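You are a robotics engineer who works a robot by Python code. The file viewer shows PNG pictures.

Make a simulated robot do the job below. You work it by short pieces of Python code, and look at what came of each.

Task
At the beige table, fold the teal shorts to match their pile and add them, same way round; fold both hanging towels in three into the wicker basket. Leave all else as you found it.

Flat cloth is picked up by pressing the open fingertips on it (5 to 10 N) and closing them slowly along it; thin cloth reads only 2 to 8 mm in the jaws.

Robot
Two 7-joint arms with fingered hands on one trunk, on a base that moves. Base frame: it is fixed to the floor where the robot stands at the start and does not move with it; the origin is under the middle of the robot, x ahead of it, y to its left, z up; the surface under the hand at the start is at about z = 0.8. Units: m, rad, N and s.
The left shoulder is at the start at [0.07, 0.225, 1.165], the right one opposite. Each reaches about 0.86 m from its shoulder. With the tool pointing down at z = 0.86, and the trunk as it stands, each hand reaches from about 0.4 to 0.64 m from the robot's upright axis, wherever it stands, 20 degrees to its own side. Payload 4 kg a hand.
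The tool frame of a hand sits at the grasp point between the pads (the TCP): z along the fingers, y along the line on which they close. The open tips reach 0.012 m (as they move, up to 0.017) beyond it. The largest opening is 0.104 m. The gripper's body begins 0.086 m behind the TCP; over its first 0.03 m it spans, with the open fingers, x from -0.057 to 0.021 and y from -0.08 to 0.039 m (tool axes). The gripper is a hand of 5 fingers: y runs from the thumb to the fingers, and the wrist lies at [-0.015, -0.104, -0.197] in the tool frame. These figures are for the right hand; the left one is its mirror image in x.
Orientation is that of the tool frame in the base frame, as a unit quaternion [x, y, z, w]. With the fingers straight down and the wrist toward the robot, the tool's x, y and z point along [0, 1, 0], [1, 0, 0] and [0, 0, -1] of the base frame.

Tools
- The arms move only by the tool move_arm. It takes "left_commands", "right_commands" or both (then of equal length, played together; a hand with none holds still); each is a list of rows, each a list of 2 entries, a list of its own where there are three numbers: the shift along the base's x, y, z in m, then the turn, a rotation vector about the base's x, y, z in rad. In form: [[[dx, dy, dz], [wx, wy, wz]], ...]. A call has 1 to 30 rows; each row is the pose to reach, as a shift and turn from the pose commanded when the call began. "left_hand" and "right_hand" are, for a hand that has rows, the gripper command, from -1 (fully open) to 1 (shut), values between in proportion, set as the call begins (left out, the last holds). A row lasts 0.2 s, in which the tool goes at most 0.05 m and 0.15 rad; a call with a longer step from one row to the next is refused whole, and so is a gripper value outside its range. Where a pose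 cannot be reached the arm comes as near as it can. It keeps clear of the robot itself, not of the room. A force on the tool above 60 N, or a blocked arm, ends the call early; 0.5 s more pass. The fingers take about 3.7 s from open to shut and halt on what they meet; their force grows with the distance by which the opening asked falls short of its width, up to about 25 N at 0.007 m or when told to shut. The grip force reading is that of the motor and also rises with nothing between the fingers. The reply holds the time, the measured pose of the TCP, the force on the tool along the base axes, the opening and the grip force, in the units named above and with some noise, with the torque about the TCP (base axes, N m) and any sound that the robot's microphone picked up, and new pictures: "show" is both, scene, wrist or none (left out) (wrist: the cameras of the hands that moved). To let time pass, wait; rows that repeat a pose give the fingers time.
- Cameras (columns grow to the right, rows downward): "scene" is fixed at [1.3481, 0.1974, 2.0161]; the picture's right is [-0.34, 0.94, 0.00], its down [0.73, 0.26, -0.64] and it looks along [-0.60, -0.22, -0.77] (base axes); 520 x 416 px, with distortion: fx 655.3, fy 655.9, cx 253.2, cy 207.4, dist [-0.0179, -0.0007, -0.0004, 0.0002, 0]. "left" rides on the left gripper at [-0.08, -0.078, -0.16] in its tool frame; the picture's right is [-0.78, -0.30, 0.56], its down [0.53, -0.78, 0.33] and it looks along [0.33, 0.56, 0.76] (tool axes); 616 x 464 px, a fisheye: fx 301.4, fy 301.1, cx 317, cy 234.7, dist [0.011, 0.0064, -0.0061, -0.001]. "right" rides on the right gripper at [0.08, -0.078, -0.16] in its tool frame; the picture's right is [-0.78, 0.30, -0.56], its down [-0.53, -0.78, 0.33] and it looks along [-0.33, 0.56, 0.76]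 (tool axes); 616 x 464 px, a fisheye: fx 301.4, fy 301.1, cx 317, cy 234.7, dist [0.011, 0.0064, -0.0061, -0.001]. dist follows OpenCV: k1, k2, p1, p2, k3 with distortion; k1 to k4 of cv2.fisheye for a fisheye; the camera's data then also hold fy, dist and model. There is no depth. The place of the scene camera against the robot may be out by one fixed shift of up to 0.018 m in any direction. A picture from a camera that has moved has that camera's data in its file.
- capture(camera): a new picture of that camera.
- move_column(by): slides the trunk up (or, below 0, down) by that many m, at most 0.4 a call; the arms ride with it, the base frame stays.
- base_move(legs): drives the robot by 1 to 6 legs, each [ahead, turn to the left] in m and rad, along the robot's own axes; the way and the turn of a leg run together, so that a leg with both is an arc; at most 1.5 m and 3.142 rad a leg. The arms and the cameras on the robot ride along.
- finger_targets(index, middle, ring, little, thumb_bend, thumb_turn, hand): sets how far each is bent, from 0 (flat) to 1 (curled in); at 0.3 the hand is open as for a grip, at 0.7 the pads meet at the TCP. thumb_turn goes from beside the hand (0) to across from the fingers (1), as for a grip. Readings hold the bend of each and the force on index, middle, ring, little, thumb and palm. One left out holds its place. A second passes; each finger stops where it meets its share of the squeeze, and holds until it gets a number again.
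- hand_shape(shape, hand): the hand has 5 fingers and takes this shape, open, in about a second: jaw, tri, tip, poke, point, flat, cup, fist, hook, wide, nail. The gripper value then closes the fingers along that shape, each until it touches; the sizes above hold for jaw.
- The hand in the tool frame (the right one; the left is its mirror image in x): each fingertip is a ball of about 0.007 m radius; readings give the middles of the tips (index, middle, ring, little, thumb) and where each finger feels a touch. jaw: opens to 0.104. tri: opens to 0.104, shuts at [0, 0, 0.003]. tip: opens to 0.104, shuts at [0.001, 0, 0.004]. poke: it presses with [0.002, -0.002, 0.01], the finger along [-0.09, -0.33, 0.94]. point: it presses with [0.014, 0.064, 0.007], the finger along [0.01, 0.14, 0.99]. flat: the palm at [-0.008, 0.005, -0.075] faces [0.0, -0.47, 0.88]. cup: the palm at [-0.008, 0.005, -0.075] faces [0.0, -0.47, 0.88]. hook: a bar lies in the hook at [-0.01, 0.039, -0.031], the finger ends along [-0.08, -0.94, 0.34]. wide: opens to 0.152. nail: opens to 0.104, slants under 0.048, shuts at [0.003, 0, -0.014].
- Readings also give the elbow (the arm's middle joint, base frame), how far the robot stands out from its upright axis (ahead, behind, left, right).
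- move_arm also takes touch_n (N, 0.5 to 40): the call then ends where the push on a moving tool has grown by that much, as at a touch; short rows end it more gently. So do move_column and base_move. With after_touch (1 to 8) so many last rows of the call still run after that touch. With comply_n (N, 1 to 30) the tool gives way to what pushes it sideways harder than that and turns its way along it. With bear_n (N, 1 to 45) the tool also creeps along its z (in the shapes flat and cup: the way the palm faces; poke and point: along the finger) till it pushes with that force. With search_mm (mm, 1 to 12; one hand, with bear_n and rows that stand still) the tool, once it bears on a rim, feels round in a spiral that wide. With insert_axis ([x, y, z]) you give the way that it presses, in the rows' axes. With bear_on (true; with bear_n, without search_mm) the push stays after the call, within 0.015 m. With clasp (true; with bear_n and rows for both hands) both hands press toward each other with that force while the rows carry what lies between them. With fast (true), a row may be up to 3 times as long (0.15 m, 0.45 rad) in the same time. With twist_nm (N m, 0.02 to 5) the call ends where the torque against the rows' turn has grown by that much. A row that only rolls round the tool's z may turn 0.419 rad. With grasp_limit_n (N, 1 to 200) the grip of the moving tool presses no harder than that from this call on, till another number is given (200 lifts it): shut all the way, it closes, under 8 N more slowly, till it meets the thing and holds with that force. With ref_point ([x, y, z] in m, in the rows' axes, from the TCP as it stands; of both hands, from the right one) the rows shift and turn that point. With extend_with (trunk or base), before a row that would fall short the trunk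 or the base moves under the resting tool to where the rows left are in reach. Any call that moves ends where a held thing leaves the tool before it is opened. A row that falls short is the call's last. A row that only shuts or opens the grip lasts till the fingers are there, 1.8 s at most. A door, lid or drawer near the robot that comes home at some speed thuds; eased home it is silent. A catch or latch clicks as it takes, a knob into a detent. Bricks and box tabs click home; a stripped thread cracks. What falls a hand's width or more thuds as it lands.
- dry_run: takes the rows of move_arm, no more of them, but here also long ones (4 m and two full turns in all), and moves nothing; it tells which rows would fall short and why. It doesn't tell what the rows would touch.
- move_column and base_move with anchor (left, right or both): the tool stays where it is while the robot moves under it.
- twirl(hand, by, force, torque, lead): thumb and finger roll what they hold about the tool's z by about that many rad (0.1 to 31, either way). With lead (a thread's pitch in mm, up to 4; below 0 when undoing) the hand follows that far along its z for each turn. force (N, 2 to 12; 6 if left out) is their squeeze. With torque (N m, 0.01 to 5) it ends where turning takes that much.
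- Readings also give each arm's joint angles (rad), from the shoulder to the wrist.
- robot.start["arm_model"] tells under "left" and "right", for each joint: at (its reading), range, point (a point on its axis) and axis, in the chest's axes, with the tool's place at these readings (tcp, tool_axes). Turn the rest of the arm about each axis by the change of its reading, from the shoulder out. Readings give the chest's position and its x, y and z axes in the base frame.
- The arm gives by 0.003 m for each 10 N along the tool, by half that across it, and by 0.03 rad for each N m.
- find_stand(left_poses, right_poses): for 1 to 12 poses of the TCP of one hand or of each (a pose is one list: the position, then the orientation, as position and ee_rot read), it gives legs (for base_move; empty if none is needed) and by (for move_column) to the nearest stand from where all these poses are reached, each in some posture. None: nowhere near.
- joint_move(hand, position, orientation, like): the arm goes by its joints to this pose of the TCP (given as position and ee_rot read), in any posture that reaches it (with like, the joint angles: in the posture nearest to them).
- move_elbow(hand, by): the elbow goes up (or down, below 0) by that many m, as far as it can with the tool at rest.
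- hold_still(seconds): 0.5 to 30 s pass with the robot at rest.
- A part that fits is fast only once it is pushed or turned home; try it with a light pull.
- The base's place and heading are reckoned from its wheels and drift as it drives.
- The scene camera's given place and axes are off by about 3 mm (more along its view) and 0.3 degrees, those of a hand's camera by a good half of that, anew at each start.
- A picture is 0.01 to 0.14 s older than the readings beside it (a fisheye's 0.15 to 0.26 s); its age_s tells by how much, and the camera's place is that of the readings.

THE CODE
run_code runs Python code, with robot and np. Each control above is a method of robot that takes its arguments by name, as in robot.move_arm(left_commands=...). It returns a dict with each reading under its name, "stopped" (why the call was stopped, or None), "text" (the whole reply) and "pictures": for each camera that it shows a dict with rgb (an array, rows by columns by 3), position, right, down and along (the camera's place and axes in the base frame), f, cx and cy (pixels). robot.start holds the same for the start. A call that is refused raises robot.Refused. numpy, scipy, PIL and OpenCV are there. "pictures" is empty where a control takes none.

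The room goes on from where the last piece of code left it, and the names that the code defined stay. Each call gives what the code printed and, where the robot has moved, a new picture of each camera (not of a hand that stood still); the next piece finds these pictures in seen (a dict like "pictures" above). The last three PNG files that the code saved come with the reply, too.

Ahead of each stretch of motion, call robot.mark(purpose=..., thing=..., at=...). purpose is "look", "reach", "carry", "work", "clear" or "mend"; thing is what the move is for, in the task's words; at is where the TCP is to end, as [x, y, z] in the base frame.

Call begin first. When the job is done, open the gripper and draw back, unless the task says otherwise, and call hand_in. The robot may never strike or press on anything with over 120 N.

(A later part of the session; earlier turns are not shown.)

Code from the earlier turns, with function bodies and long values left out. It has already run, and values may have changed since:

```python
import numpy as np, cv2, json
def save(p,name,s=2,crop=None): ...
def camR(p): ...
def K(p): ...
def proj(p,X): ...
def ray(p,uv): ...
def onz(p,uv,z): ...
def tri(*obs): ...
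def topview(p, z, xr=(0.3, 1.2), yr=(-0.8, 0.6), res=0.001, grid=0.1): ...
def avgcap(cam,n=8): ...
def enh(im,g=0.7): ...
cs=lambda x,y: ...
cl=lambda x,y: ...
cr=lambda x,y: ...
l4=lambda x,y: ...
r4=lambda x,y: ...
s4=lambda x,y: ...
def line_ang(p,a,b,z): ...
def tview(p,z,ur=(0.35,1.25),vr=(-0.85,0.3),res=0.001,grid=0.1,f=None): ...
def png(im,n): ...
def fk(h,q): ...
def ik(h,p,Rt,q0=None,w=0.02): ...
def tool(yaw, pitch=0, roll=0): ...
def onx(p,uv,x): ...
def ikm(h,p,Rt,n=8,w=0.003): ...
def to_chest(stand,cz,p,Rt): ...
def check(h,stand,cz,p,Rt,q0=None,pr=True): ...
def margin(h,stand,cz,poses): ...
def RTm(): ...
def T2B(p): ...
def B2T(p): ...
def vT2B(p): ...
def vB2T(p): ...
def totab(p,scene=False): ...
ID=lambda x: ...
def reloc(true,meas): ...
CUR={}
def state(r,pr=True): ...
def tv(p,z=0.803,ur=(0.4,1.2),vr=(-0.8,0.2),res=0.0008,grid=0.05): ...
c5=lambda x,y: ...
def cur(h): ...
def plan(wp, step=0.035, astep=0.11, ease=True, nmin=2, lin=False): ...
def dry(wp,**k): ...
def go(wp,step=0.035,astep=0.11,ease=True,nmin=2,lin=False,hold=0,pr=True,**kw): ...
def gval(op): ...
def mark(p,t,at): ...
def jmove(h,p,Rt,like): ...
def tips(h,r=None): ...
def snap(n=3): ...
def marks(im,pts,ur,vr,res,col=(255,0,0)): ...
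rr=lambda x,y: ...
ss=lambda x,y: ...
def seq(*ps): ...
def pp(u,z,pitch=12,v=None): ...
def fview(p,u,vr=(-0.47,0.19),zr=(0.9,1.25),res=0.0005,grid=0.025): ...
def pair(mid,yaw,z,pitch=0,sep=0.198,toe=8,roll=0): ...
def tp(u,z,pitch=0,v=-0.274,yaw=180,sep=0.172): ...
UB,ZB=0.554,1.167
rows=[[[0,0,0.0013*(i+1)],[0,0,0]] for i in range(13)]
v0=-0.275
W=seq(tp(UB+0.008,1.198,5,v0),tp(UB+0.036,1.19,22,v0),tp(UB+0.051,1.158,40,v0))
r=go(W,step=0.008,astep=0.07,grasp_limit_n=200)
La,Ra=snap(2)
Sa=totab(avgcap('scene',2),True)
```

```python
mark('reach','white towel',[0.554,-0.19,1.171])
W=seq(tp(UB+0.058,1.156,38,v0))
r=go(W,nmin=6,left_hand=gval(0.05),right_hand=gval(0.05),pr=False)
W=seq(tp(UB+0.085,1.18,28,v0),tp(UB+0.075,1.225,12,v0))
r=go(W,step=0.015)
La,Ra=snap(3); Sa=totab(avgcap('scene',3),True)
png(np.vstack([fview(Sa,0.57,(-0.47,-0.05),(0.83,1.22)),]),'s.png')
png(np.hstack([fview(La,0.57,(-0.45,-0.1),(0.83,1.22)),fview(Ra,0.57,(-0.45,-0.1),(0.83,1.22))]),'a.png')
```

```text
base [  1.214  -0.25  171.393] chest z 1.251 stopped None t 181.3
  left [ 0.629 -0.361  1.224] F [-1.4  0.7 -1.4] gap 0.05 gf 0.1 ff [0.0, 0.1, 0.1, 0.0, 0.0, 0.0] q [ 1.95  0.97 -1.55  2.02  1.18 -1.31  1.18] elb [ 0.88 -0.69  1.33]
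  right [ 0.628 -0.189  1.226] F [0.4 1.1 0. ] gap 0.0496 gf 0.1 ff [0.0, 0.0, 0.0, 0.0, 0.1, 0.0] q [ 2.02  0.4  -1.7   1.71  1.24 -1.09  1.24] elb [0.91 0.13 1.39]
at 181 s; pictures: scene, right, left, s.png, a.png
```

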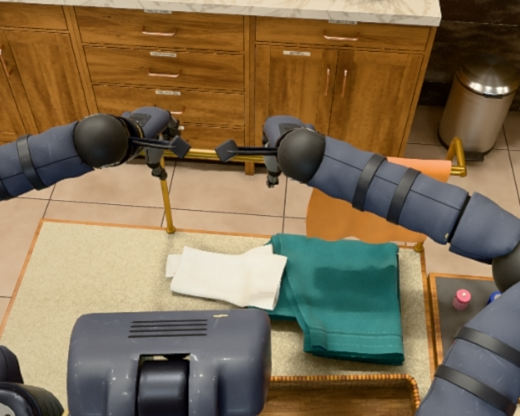

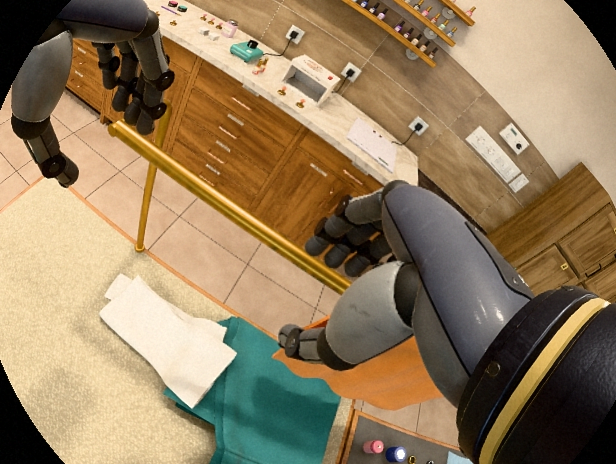

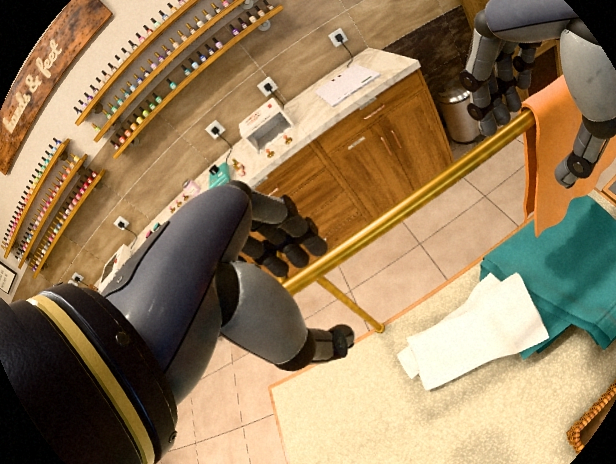

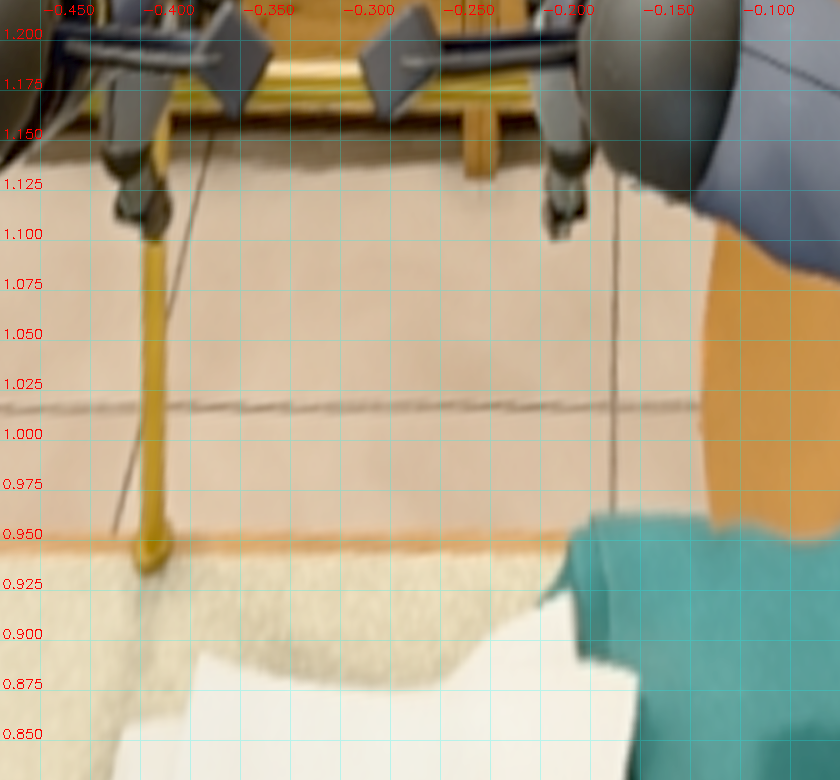

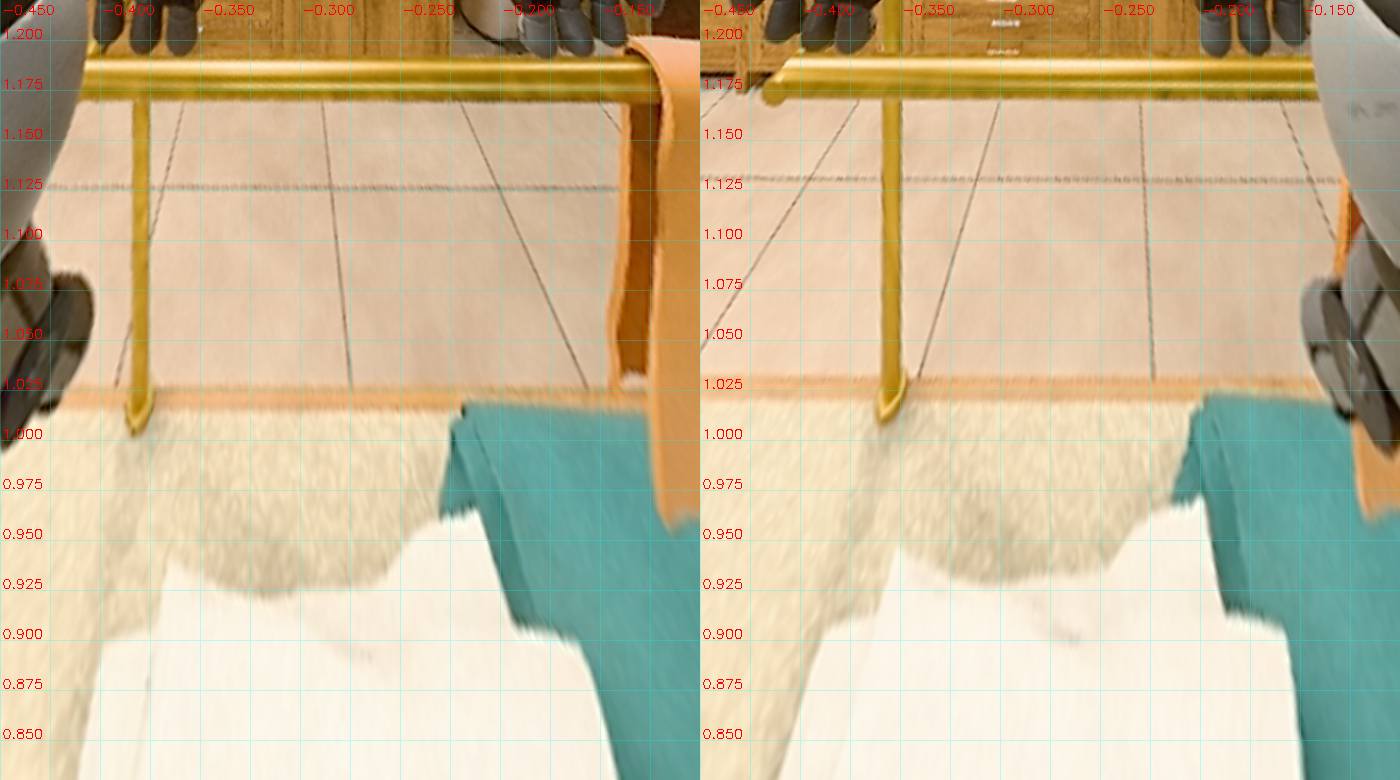

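```python
La,Ra=snap(10); Sa=totab(avgcap('scene',10),True)
def hi(im,lo=150):
    return np.clip((im.astype(float)-lo)*255/(255-lo),0,255).astype(np.uint8)
save(hi(Ra['rgb'],120),'r.png',7,(85,255,260,425)); save(hi(La['rgb'],120),'l.png',7,(385,250,565,405)); save(hi(Sa['rgb'],120),'s.png',9,(155,230,305,325))
```

```text
at 181 s; pictures: r.png, l.png, s.png
```

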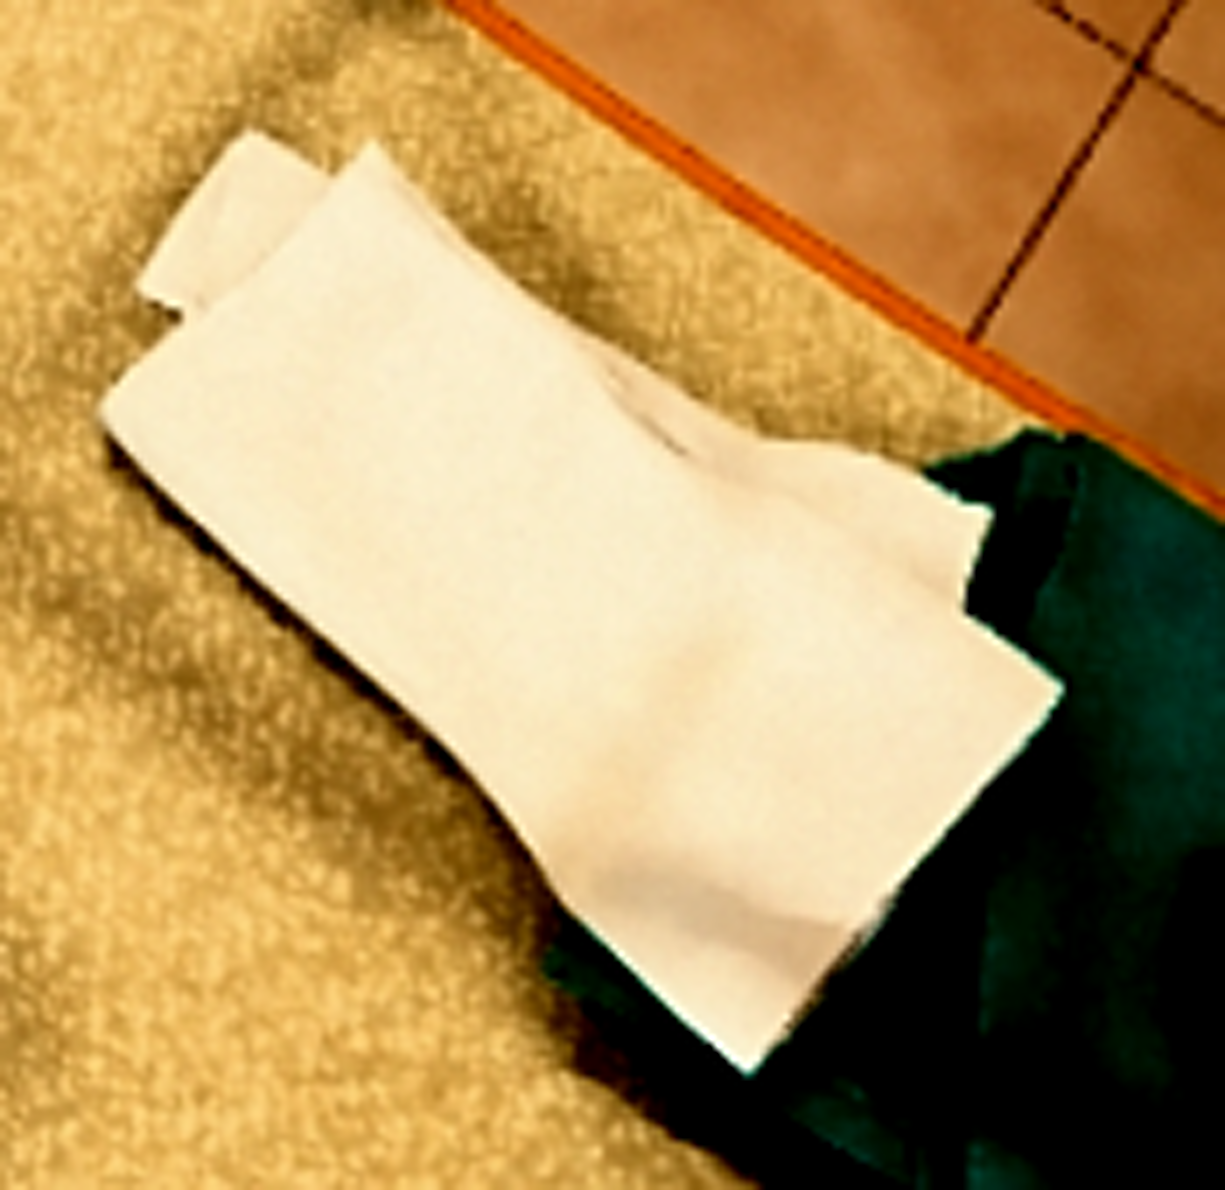

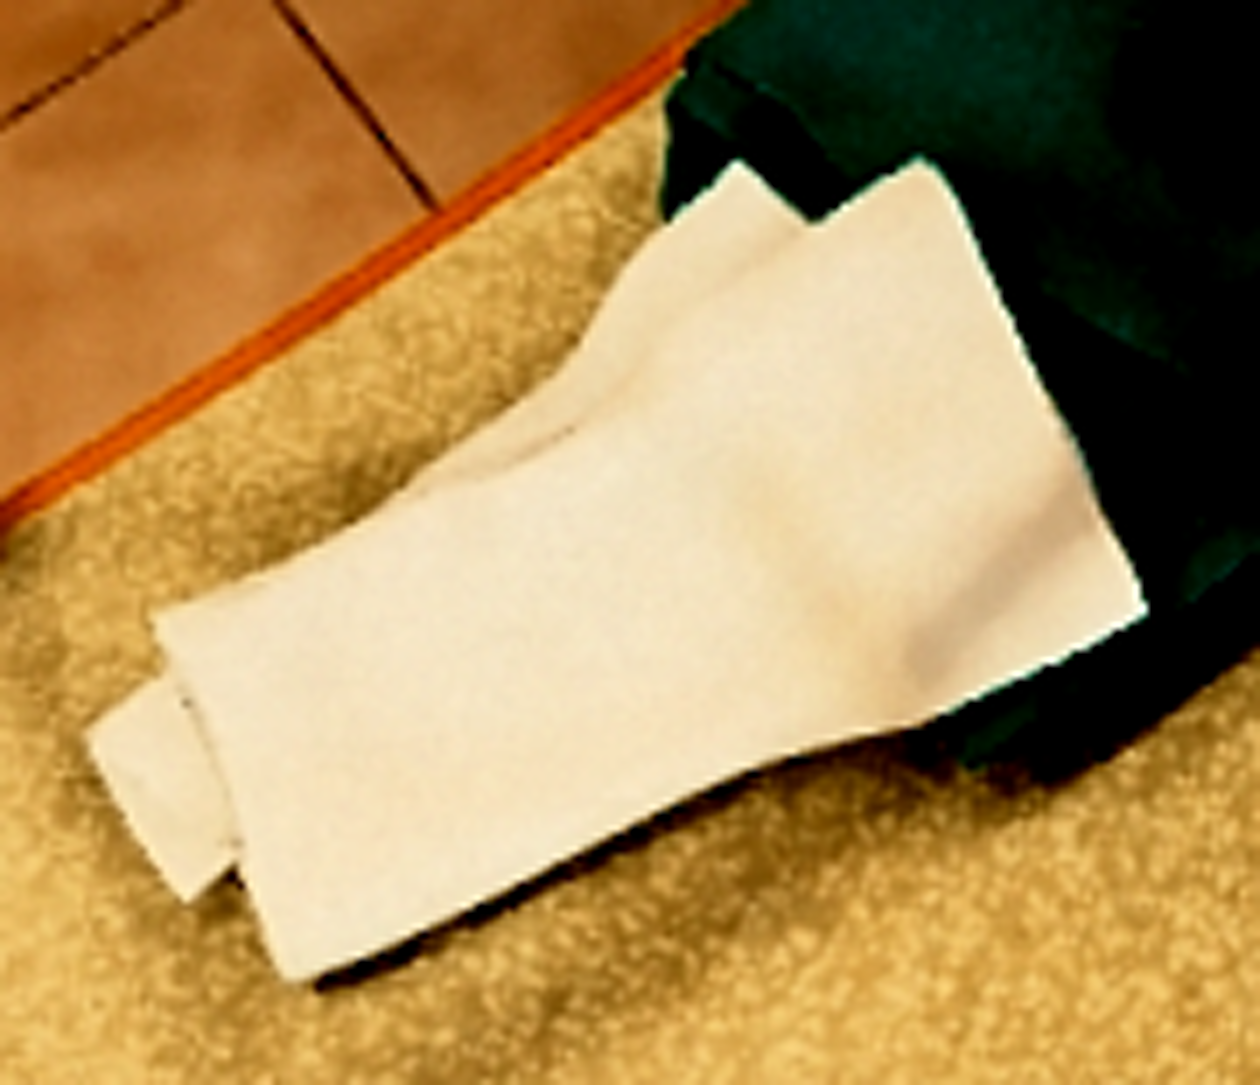

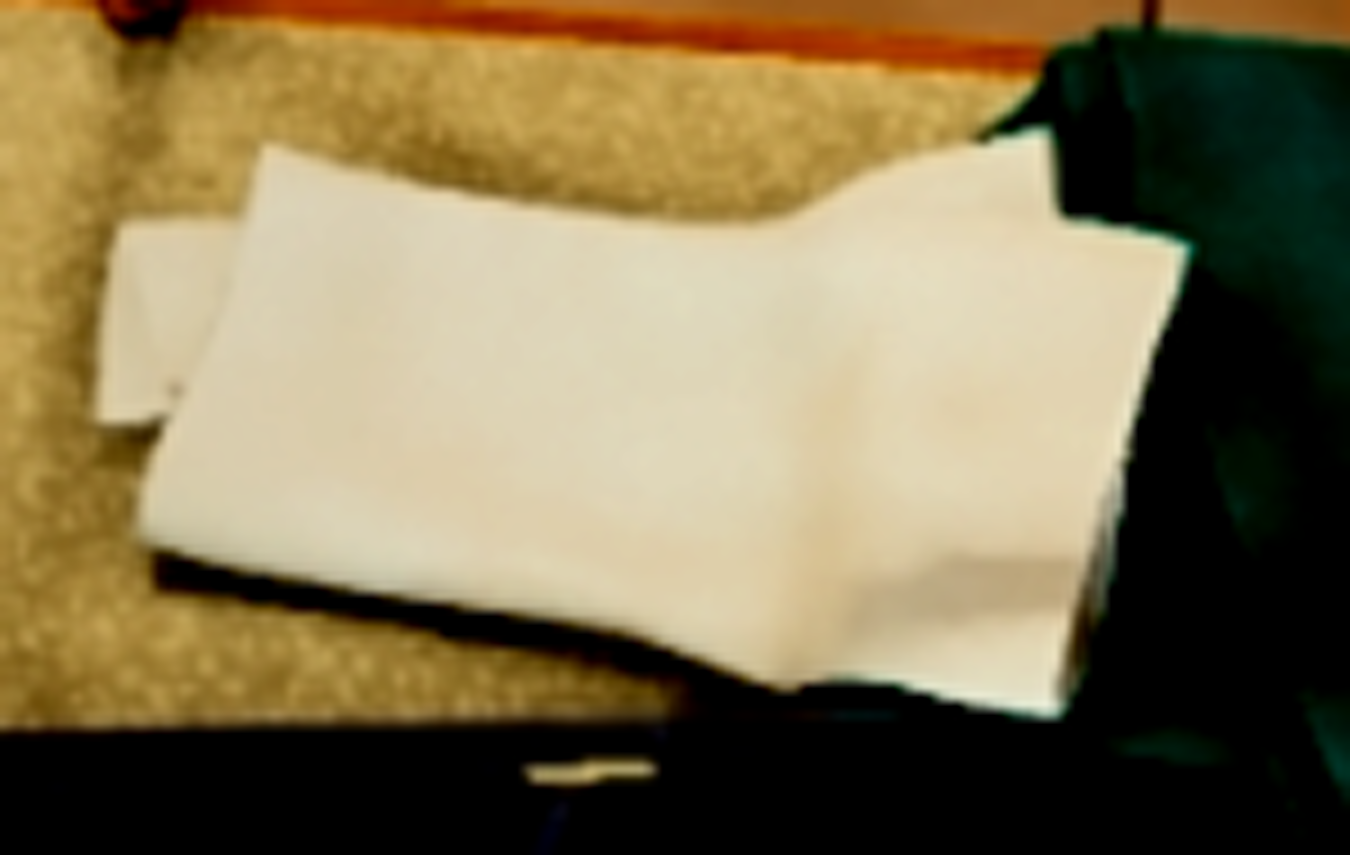

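```python
a=lambda x,y:(85+(x+.5)/7-.5,255+(y+.5)/7-.5); b=lambda x,y:(385+(x+.5)/7-.5,250+(y+.5)/7-.5); c=lambda x,y:(155+(x+.5)/9-.5,230+(y+.5)/9-.5)
for n,A_,B_,C_ in (('top near left',(100,412),(297,982),(140,535)),('top near right',(750,1077),(1147,610),(1060,716)),('top far right',(1065,688),(922,157),(1190,243)),
   ('top far left',(374,143),(153,618),(264,146)),('low far left',(252,130),(88,738),(120,222)),('low near left',(137,290),(189,902),(98,422)),('low far right',(992,512),(738,160),(1050,128))):
    print(n,tri((Ra,a(*A_)),(La,b(*B_)),(Sa,c(*C_))))
```

```text
top near left (array([ 0.629, -0.396,  0.814]), array([0.004, 0.003, 0.001]))
top near right (array([ 0.681, -0.173,  0.851]), array([0.001, 0.001, 0.001]))
top far right (array([ 0.558, -0.151,  0.867]), array([0.002, 0.001, 0.001]))
top far left (array([ 0.525, -0.381,  0.83 ]), array([0.002, 0.002, 0.001]))
low far left (array([ 0.537, -0.417,  0.809]), array([0.003, 0.003, 0.002]))
low near left (array([ 0.593, -0.413,  0.804]), array([0.002, 0.003, 0.002]))
low far right (array([ 0.526, -0.188,  0.864]), array([0.002, 0.002, 0.   ]))
at 181 s; pictures: none, as the robot has not moved
```

```python
mark('mend','white towel',[0.63,-0.37,0.82])
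W={'left':[([0.70,-0.42,1.12],tool(174,10,-6)),([0.70,-0.47,0.90],tool(170,20,-6))],
   'right':[([0.70,-0.2,1.12],tool(186,10,6)),([0.76,-0.24,0.93],tool(190,20,6))]}
dry(W); r=go(W)
La,Ra=snap(8)
save(hi(Ra['rgb'],60),'r.png',3.5,(0,0,380,330)); save(hi(La['rgb'],60),'l.png',3.5,(240,0,616,330))
```

```text
12 rows: every row is in reach
base [  1.214  -0.25  171.393] chest z 1.251 stopped None t 184.1
  left [ 0.701 -0.471  0.9  ] F [-1.5 -0.3  1.4] gap 0.05 gf 0.1 ff [0.1, 0.0, 0.0, 0.2, 0.0, 0.1] q [ 1.18  1.36 -1.92  2.18 -0.26 -0.72  1.87] elb [ 0.99 -0.76  1.21]
  right [ 0.761 -0.24   0.93 ] F [-0.9  0.6 -0.4] gap 0.0496 gf 0.1 ff [0.0, 0.0, 0.1, 0.0, 0.0, 0.1] q [ 1.47  0.26 -2.1   2.11  0.13 -1.32  2.02] elb [0.87 0.1  1.21]
at 184 s; pictures: scene, right, left, r.png, l.png
```

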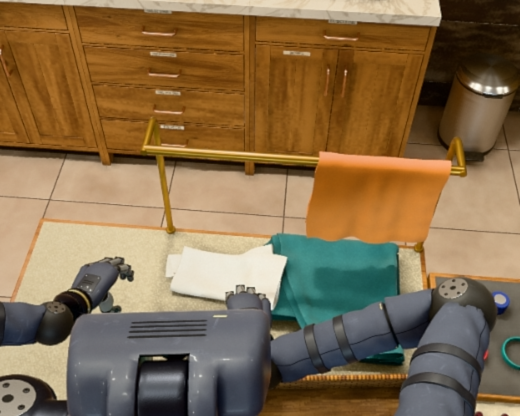

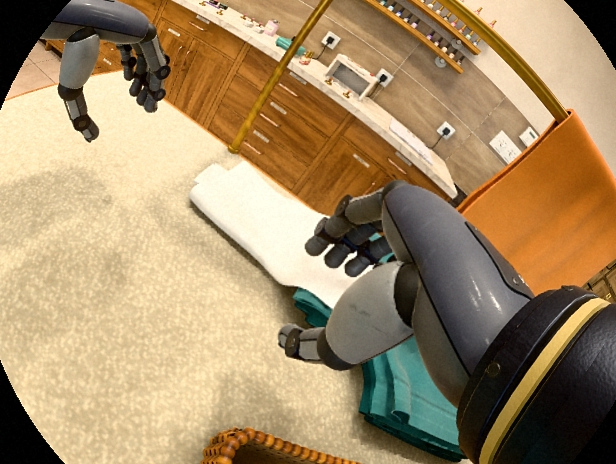

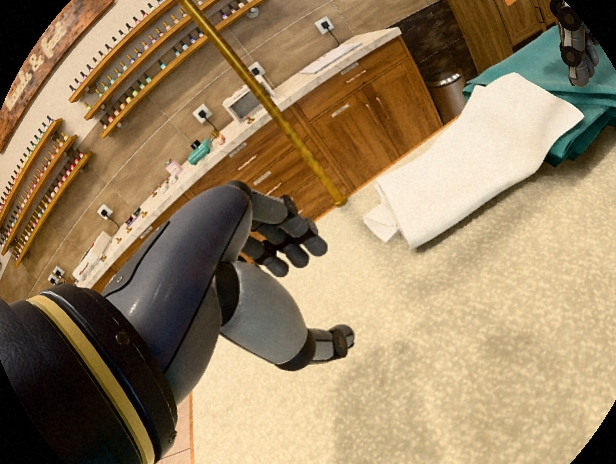

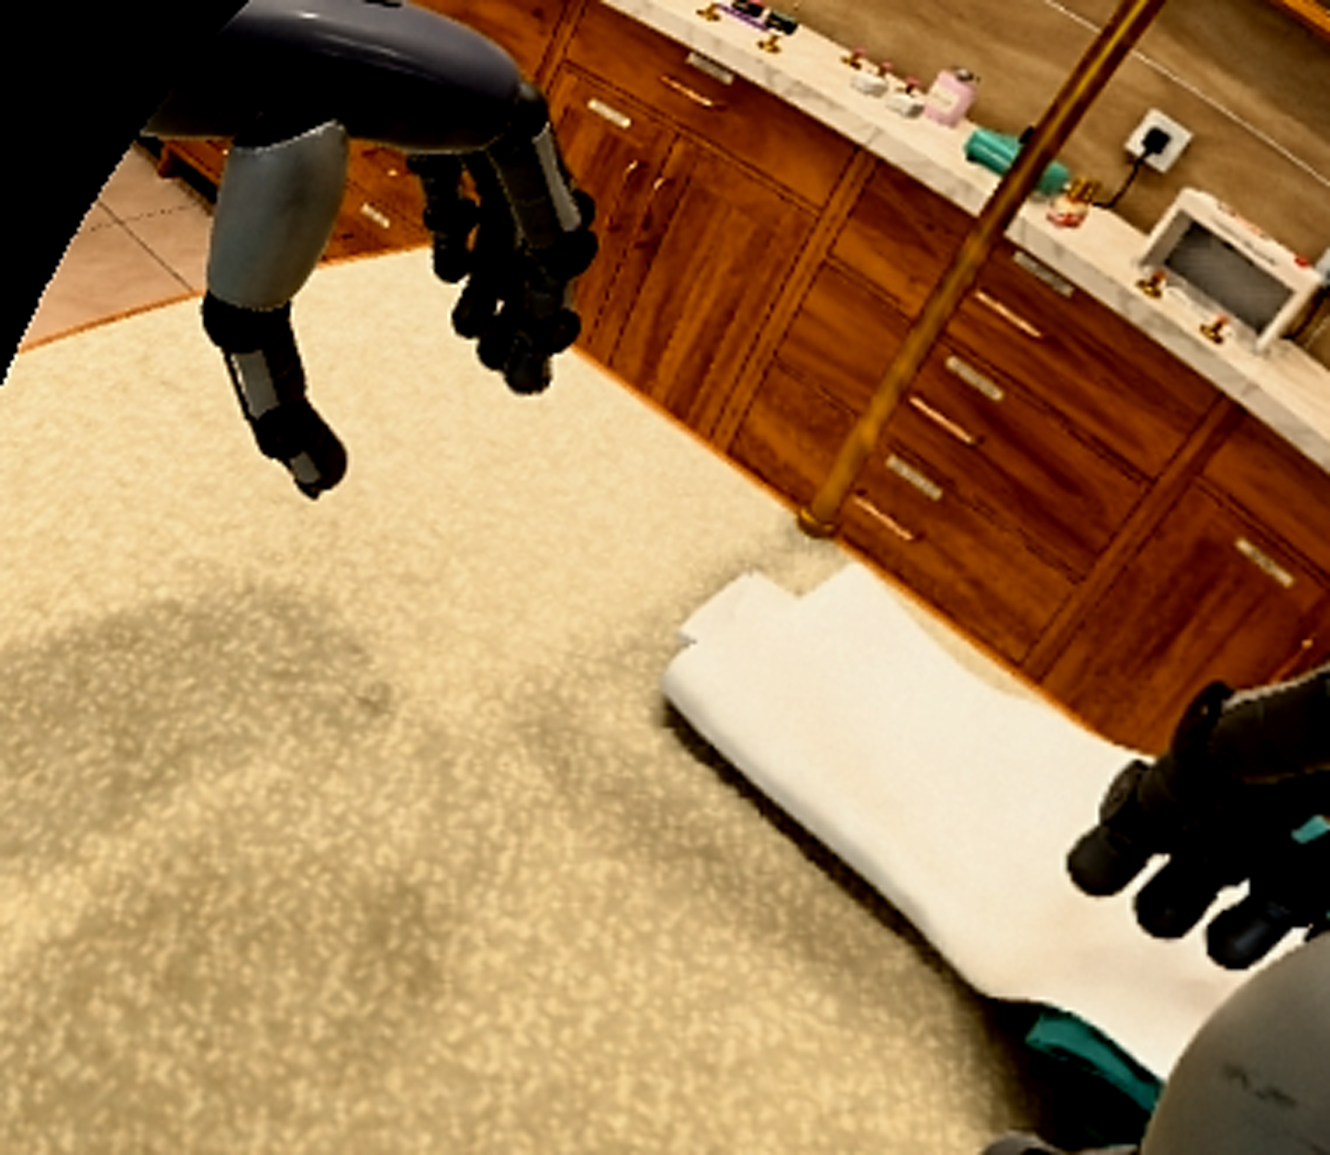

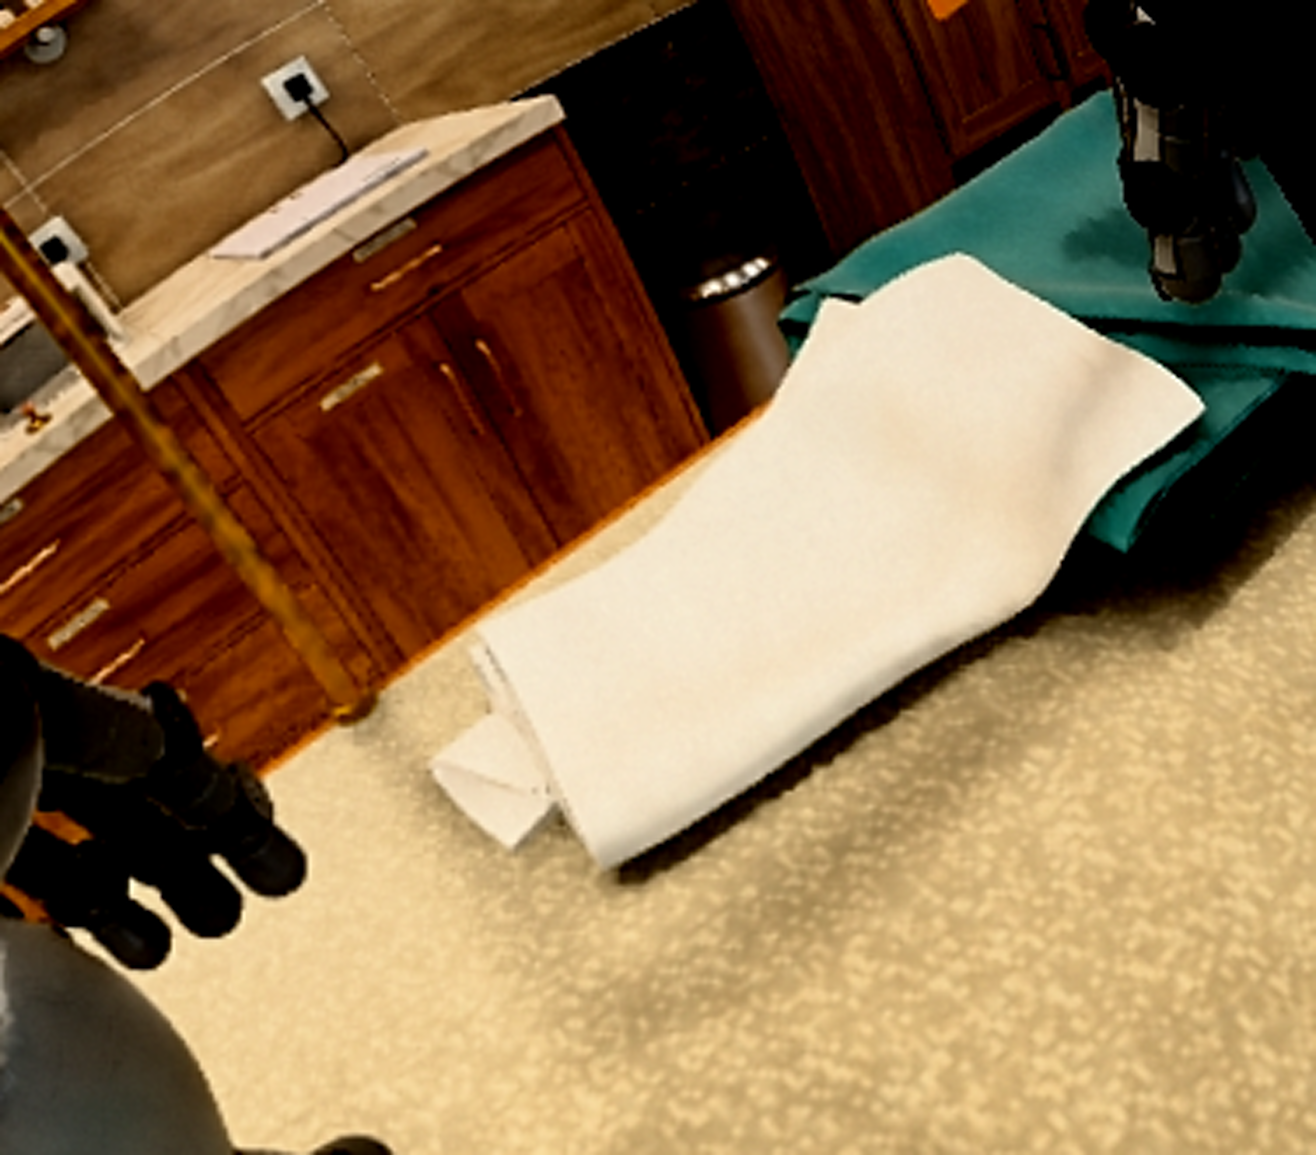

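```python
La,Ra=snap(6); S=totab(avgcap('scene',6),True)
save(enh(La['rgb']),'l.png',2); save(enh(Ra['rgb']),'r.png',2); save(enh(S['rgb']),'s.png',2)
print(La['position'],Ra['position'],S['position'])
```

```text
[ 0.839 -0.432  1.03 ] [ 0.901 -0.28   1.061] [ 1.372 -0.145  2.016]
at 184 s; pictures: l.png, r.png, s.png
```

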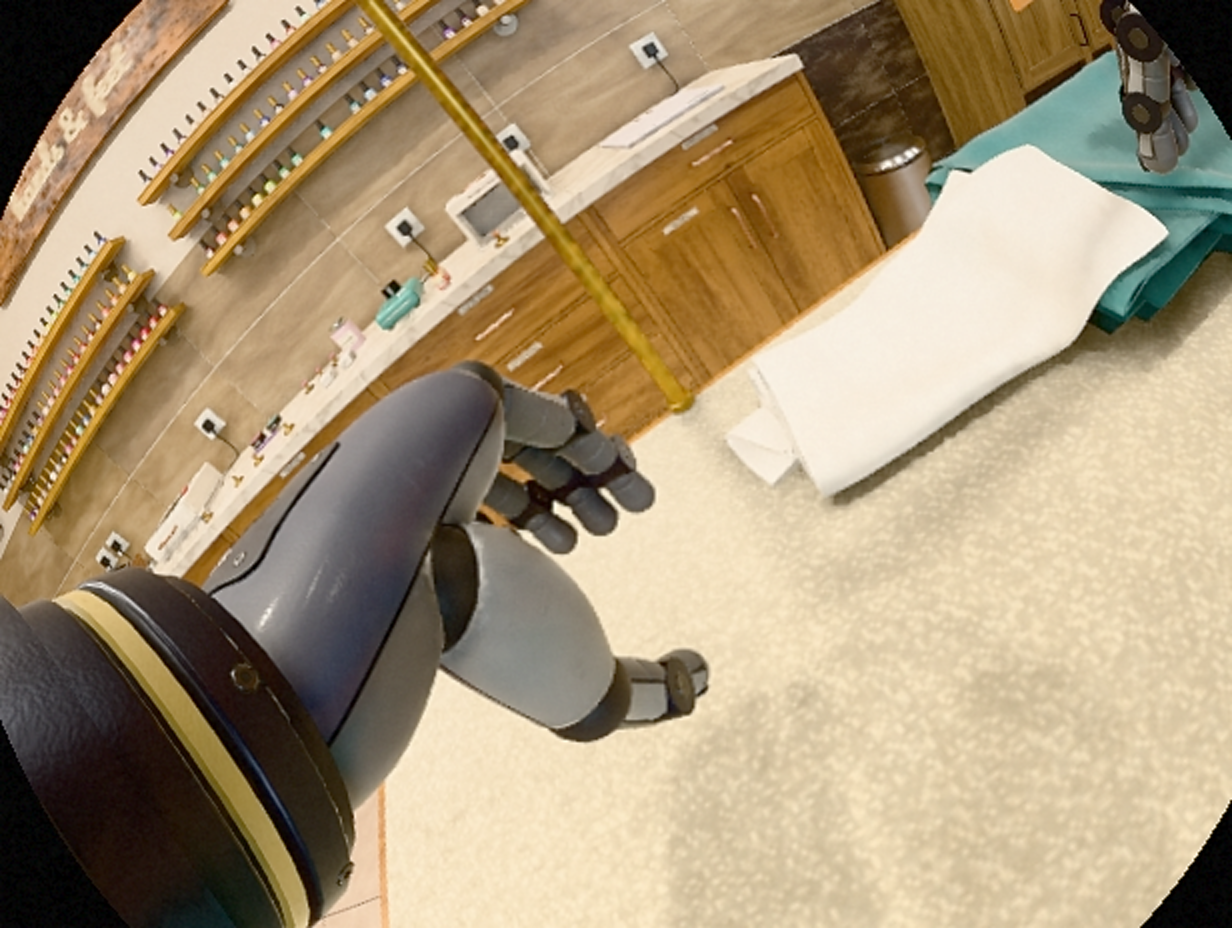

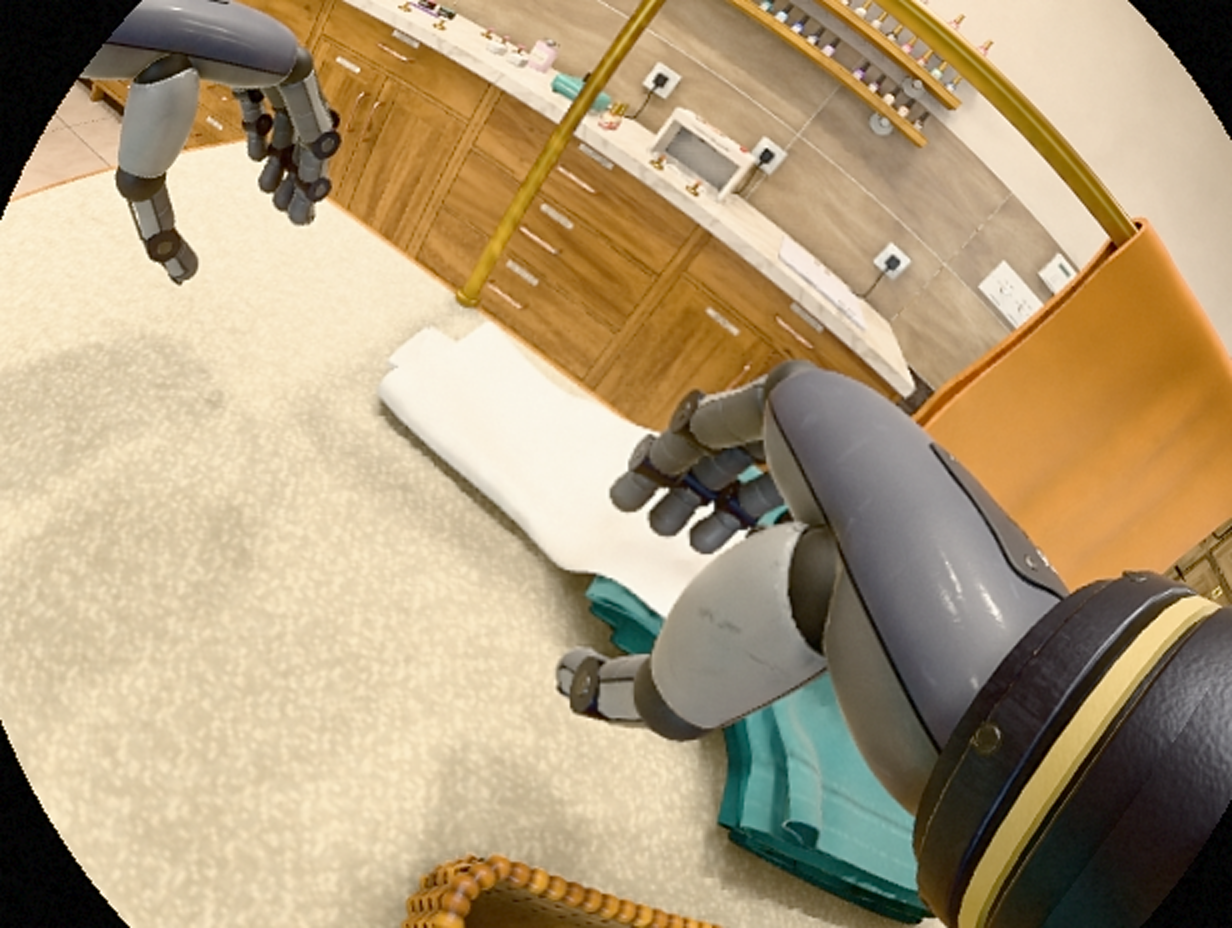

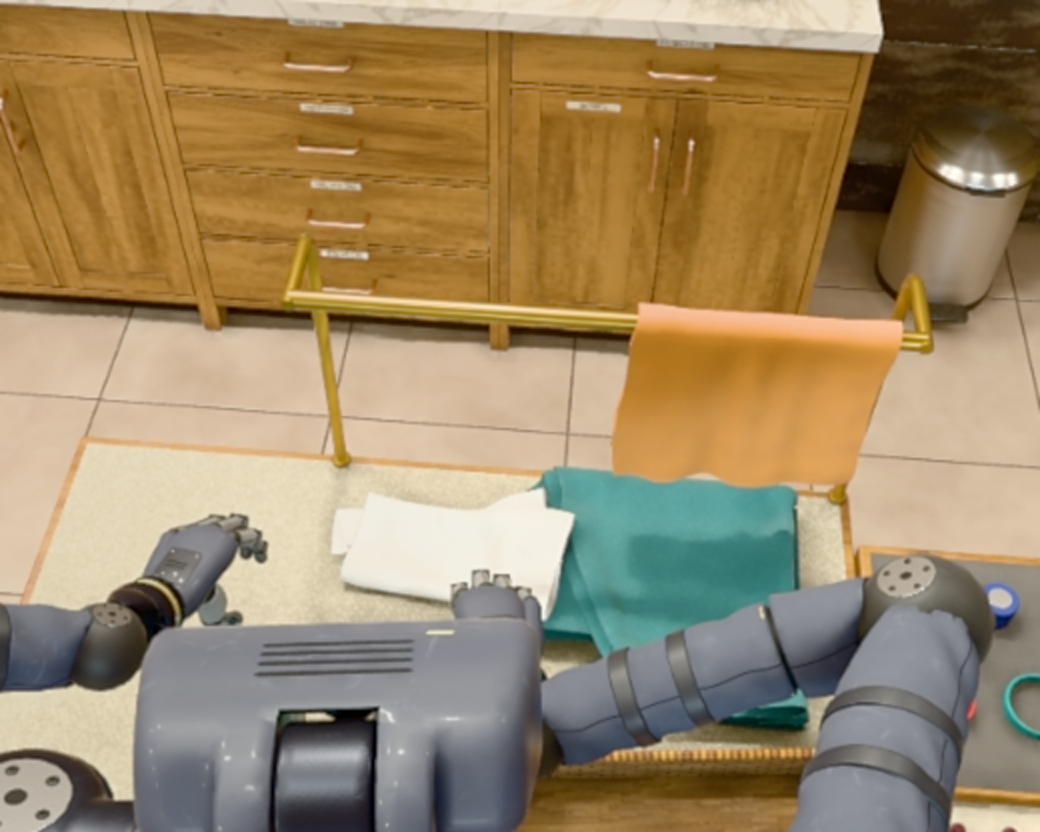

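```python
La,Ra=snap(16); S=totab(avgcap('scene',16),True)
def st(im,lo,hi_):
    g=im.astype(float).mean(2)
    return np.repeat(np.clip((g-lo)*255/(hi_-lo),0,255).astype(np.uint8)[...,None],3,2)
c=La['rgb'][60:265,350:600]; print(np.percentile(c.mean(2),[50,70,90,99]))
a=cv2.resize(st(c,205,245),None,fx=5,fy=5,interpolation=cv2.INTER_CUBIC); png(a,'l.png')
c=La['rgb'][165:260,350:445]
a=np.hstack([cv2.resize(c,None,fx=8,fy=8,interpolation=cv2.INTER_CUBIC),cv2.resize(st(c,170,245),None,fx=8,fy=8,interpolation=cv2.INTER_CUBIC)]); png(a,'r.png')
c=S['rgb'][230:320,155:300]; print(np.percentile(c.mean(2),[50,70,90,99]))
a=np.vstack([cv2.resize(c,None,fx=7,fy=7,interpolation=cv2.INTER_CUBIC),cv2.resize(st(c,195,240),None,fx=7,fy=7,interpolation=cv2.INTER_CUBIC)]); png(a,'s.png')
```

```text
[188.    218.    230.667 233.   ]
[184.333 223.    229.333 232.333]
at 184 s; pictures: l.png, r.png, s.png
```

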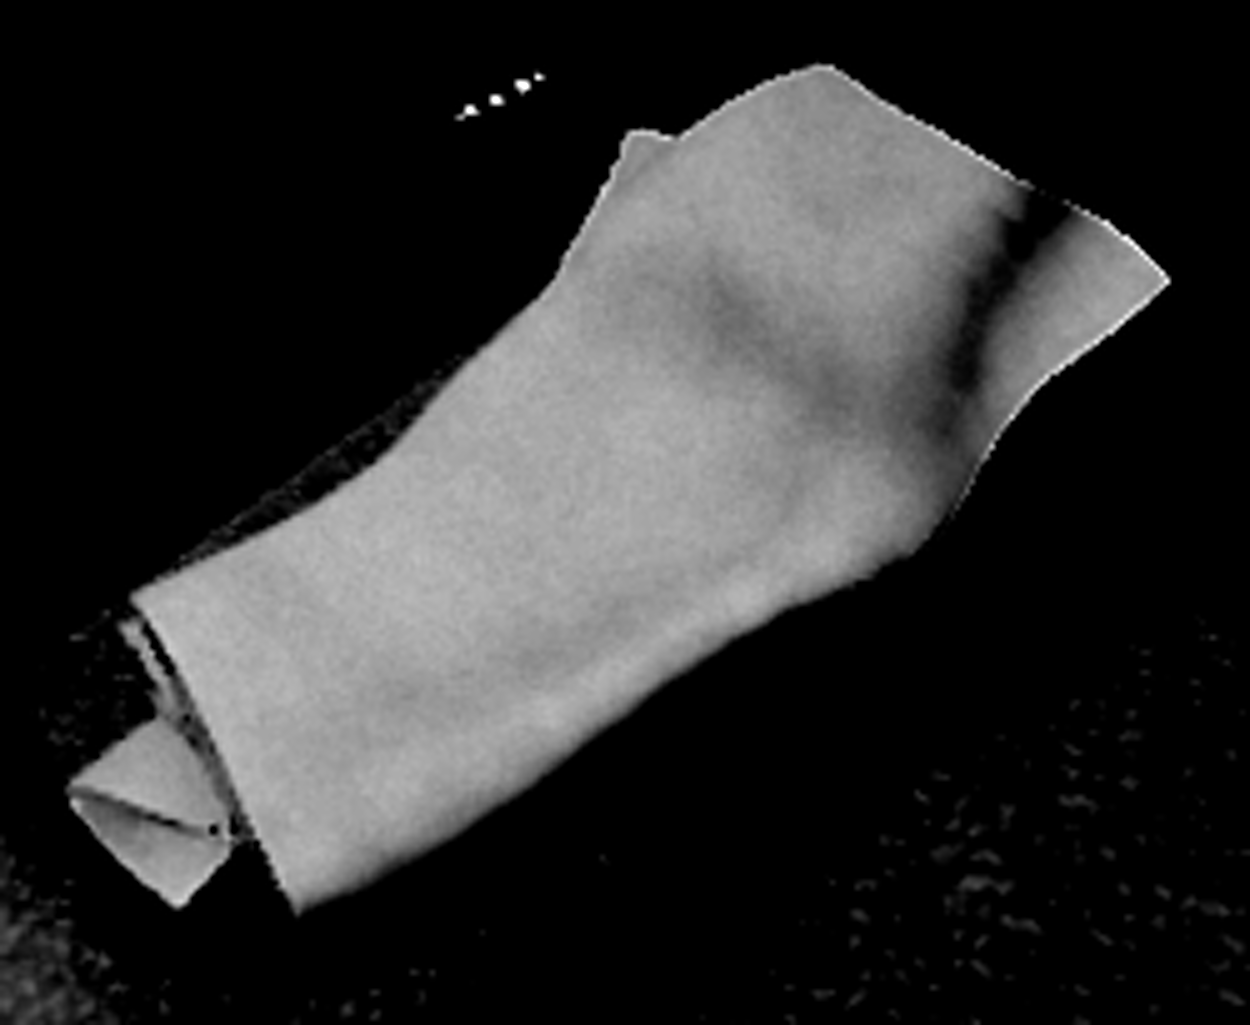

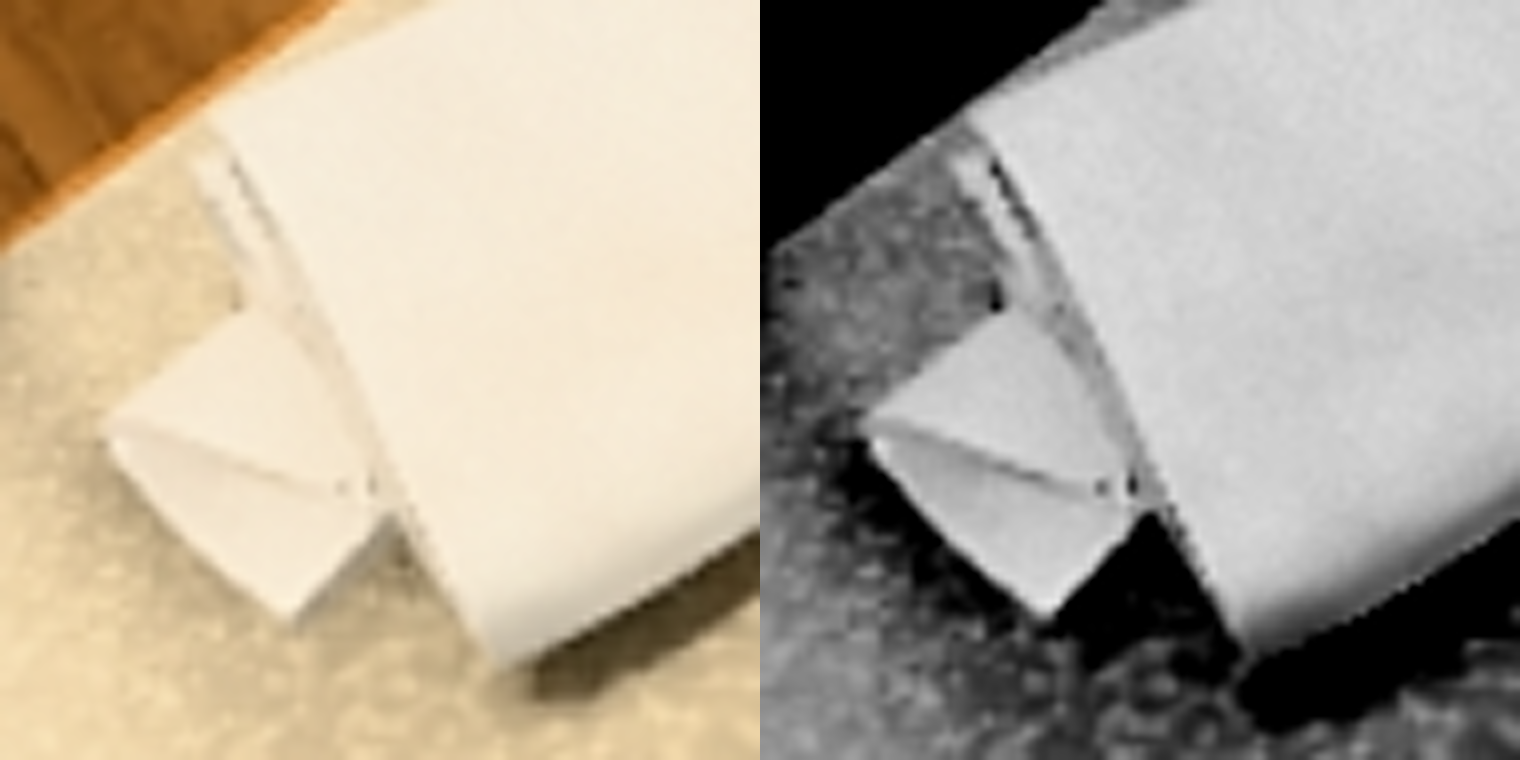

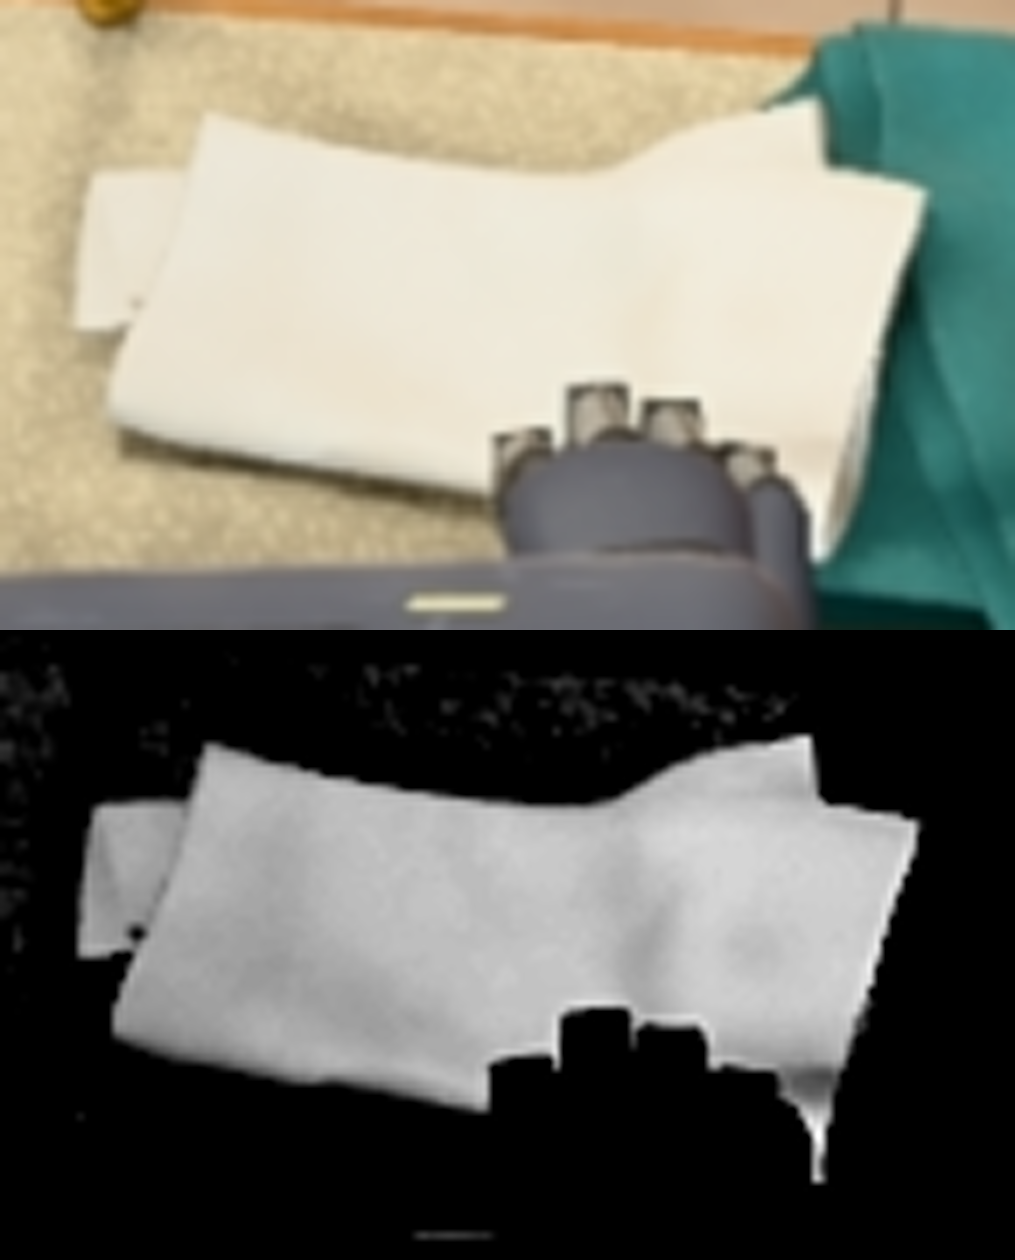

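```python
ur=(0.48,0.76); vr=(-0.46,-0.12); res=0.0005
a=tv(La,0.812,ur,vr,res,0.02); b=tv(Ra,0.812,ur,vr,res,0.02); c=tv(S,0.812,ur,vr,res,0.02)
png(np.vstack([np.hstack([a,b]),np.hstack([c,c*0])]),'a.png')
print(CUR['r'].keys())
```

```text
dict_keys(['stopped', 'text', 'clock', 'left_position', 'left_ee_rot', 'left_force', 'left_ft_torque', 'left_finger_gap', 'left_finger_force', 'left_shape', 'left_bend', 'left_finger forces', 'left_fingertips', 'left_joint angles', 'left_elbow', 'right_position', 'right_ee_rot', 'right_force', 'right_ft_torque', 'right_finger_gap', 'right_finger_force', 'right_shape', 'right_bend', 'right_finger forces', 'right_fingertips', 'right_joint angles', 'right_elbow', "left joints allow a turn about the tool's z of", "right joints allow a turn about the tool's z of", 'trunk travel left (down, up)', 'robot x, y, heading', 'stands out', 'chest position', 'chest axes', 'stops so far', 'pictures'])
at 184 s; pictures: a.png
```

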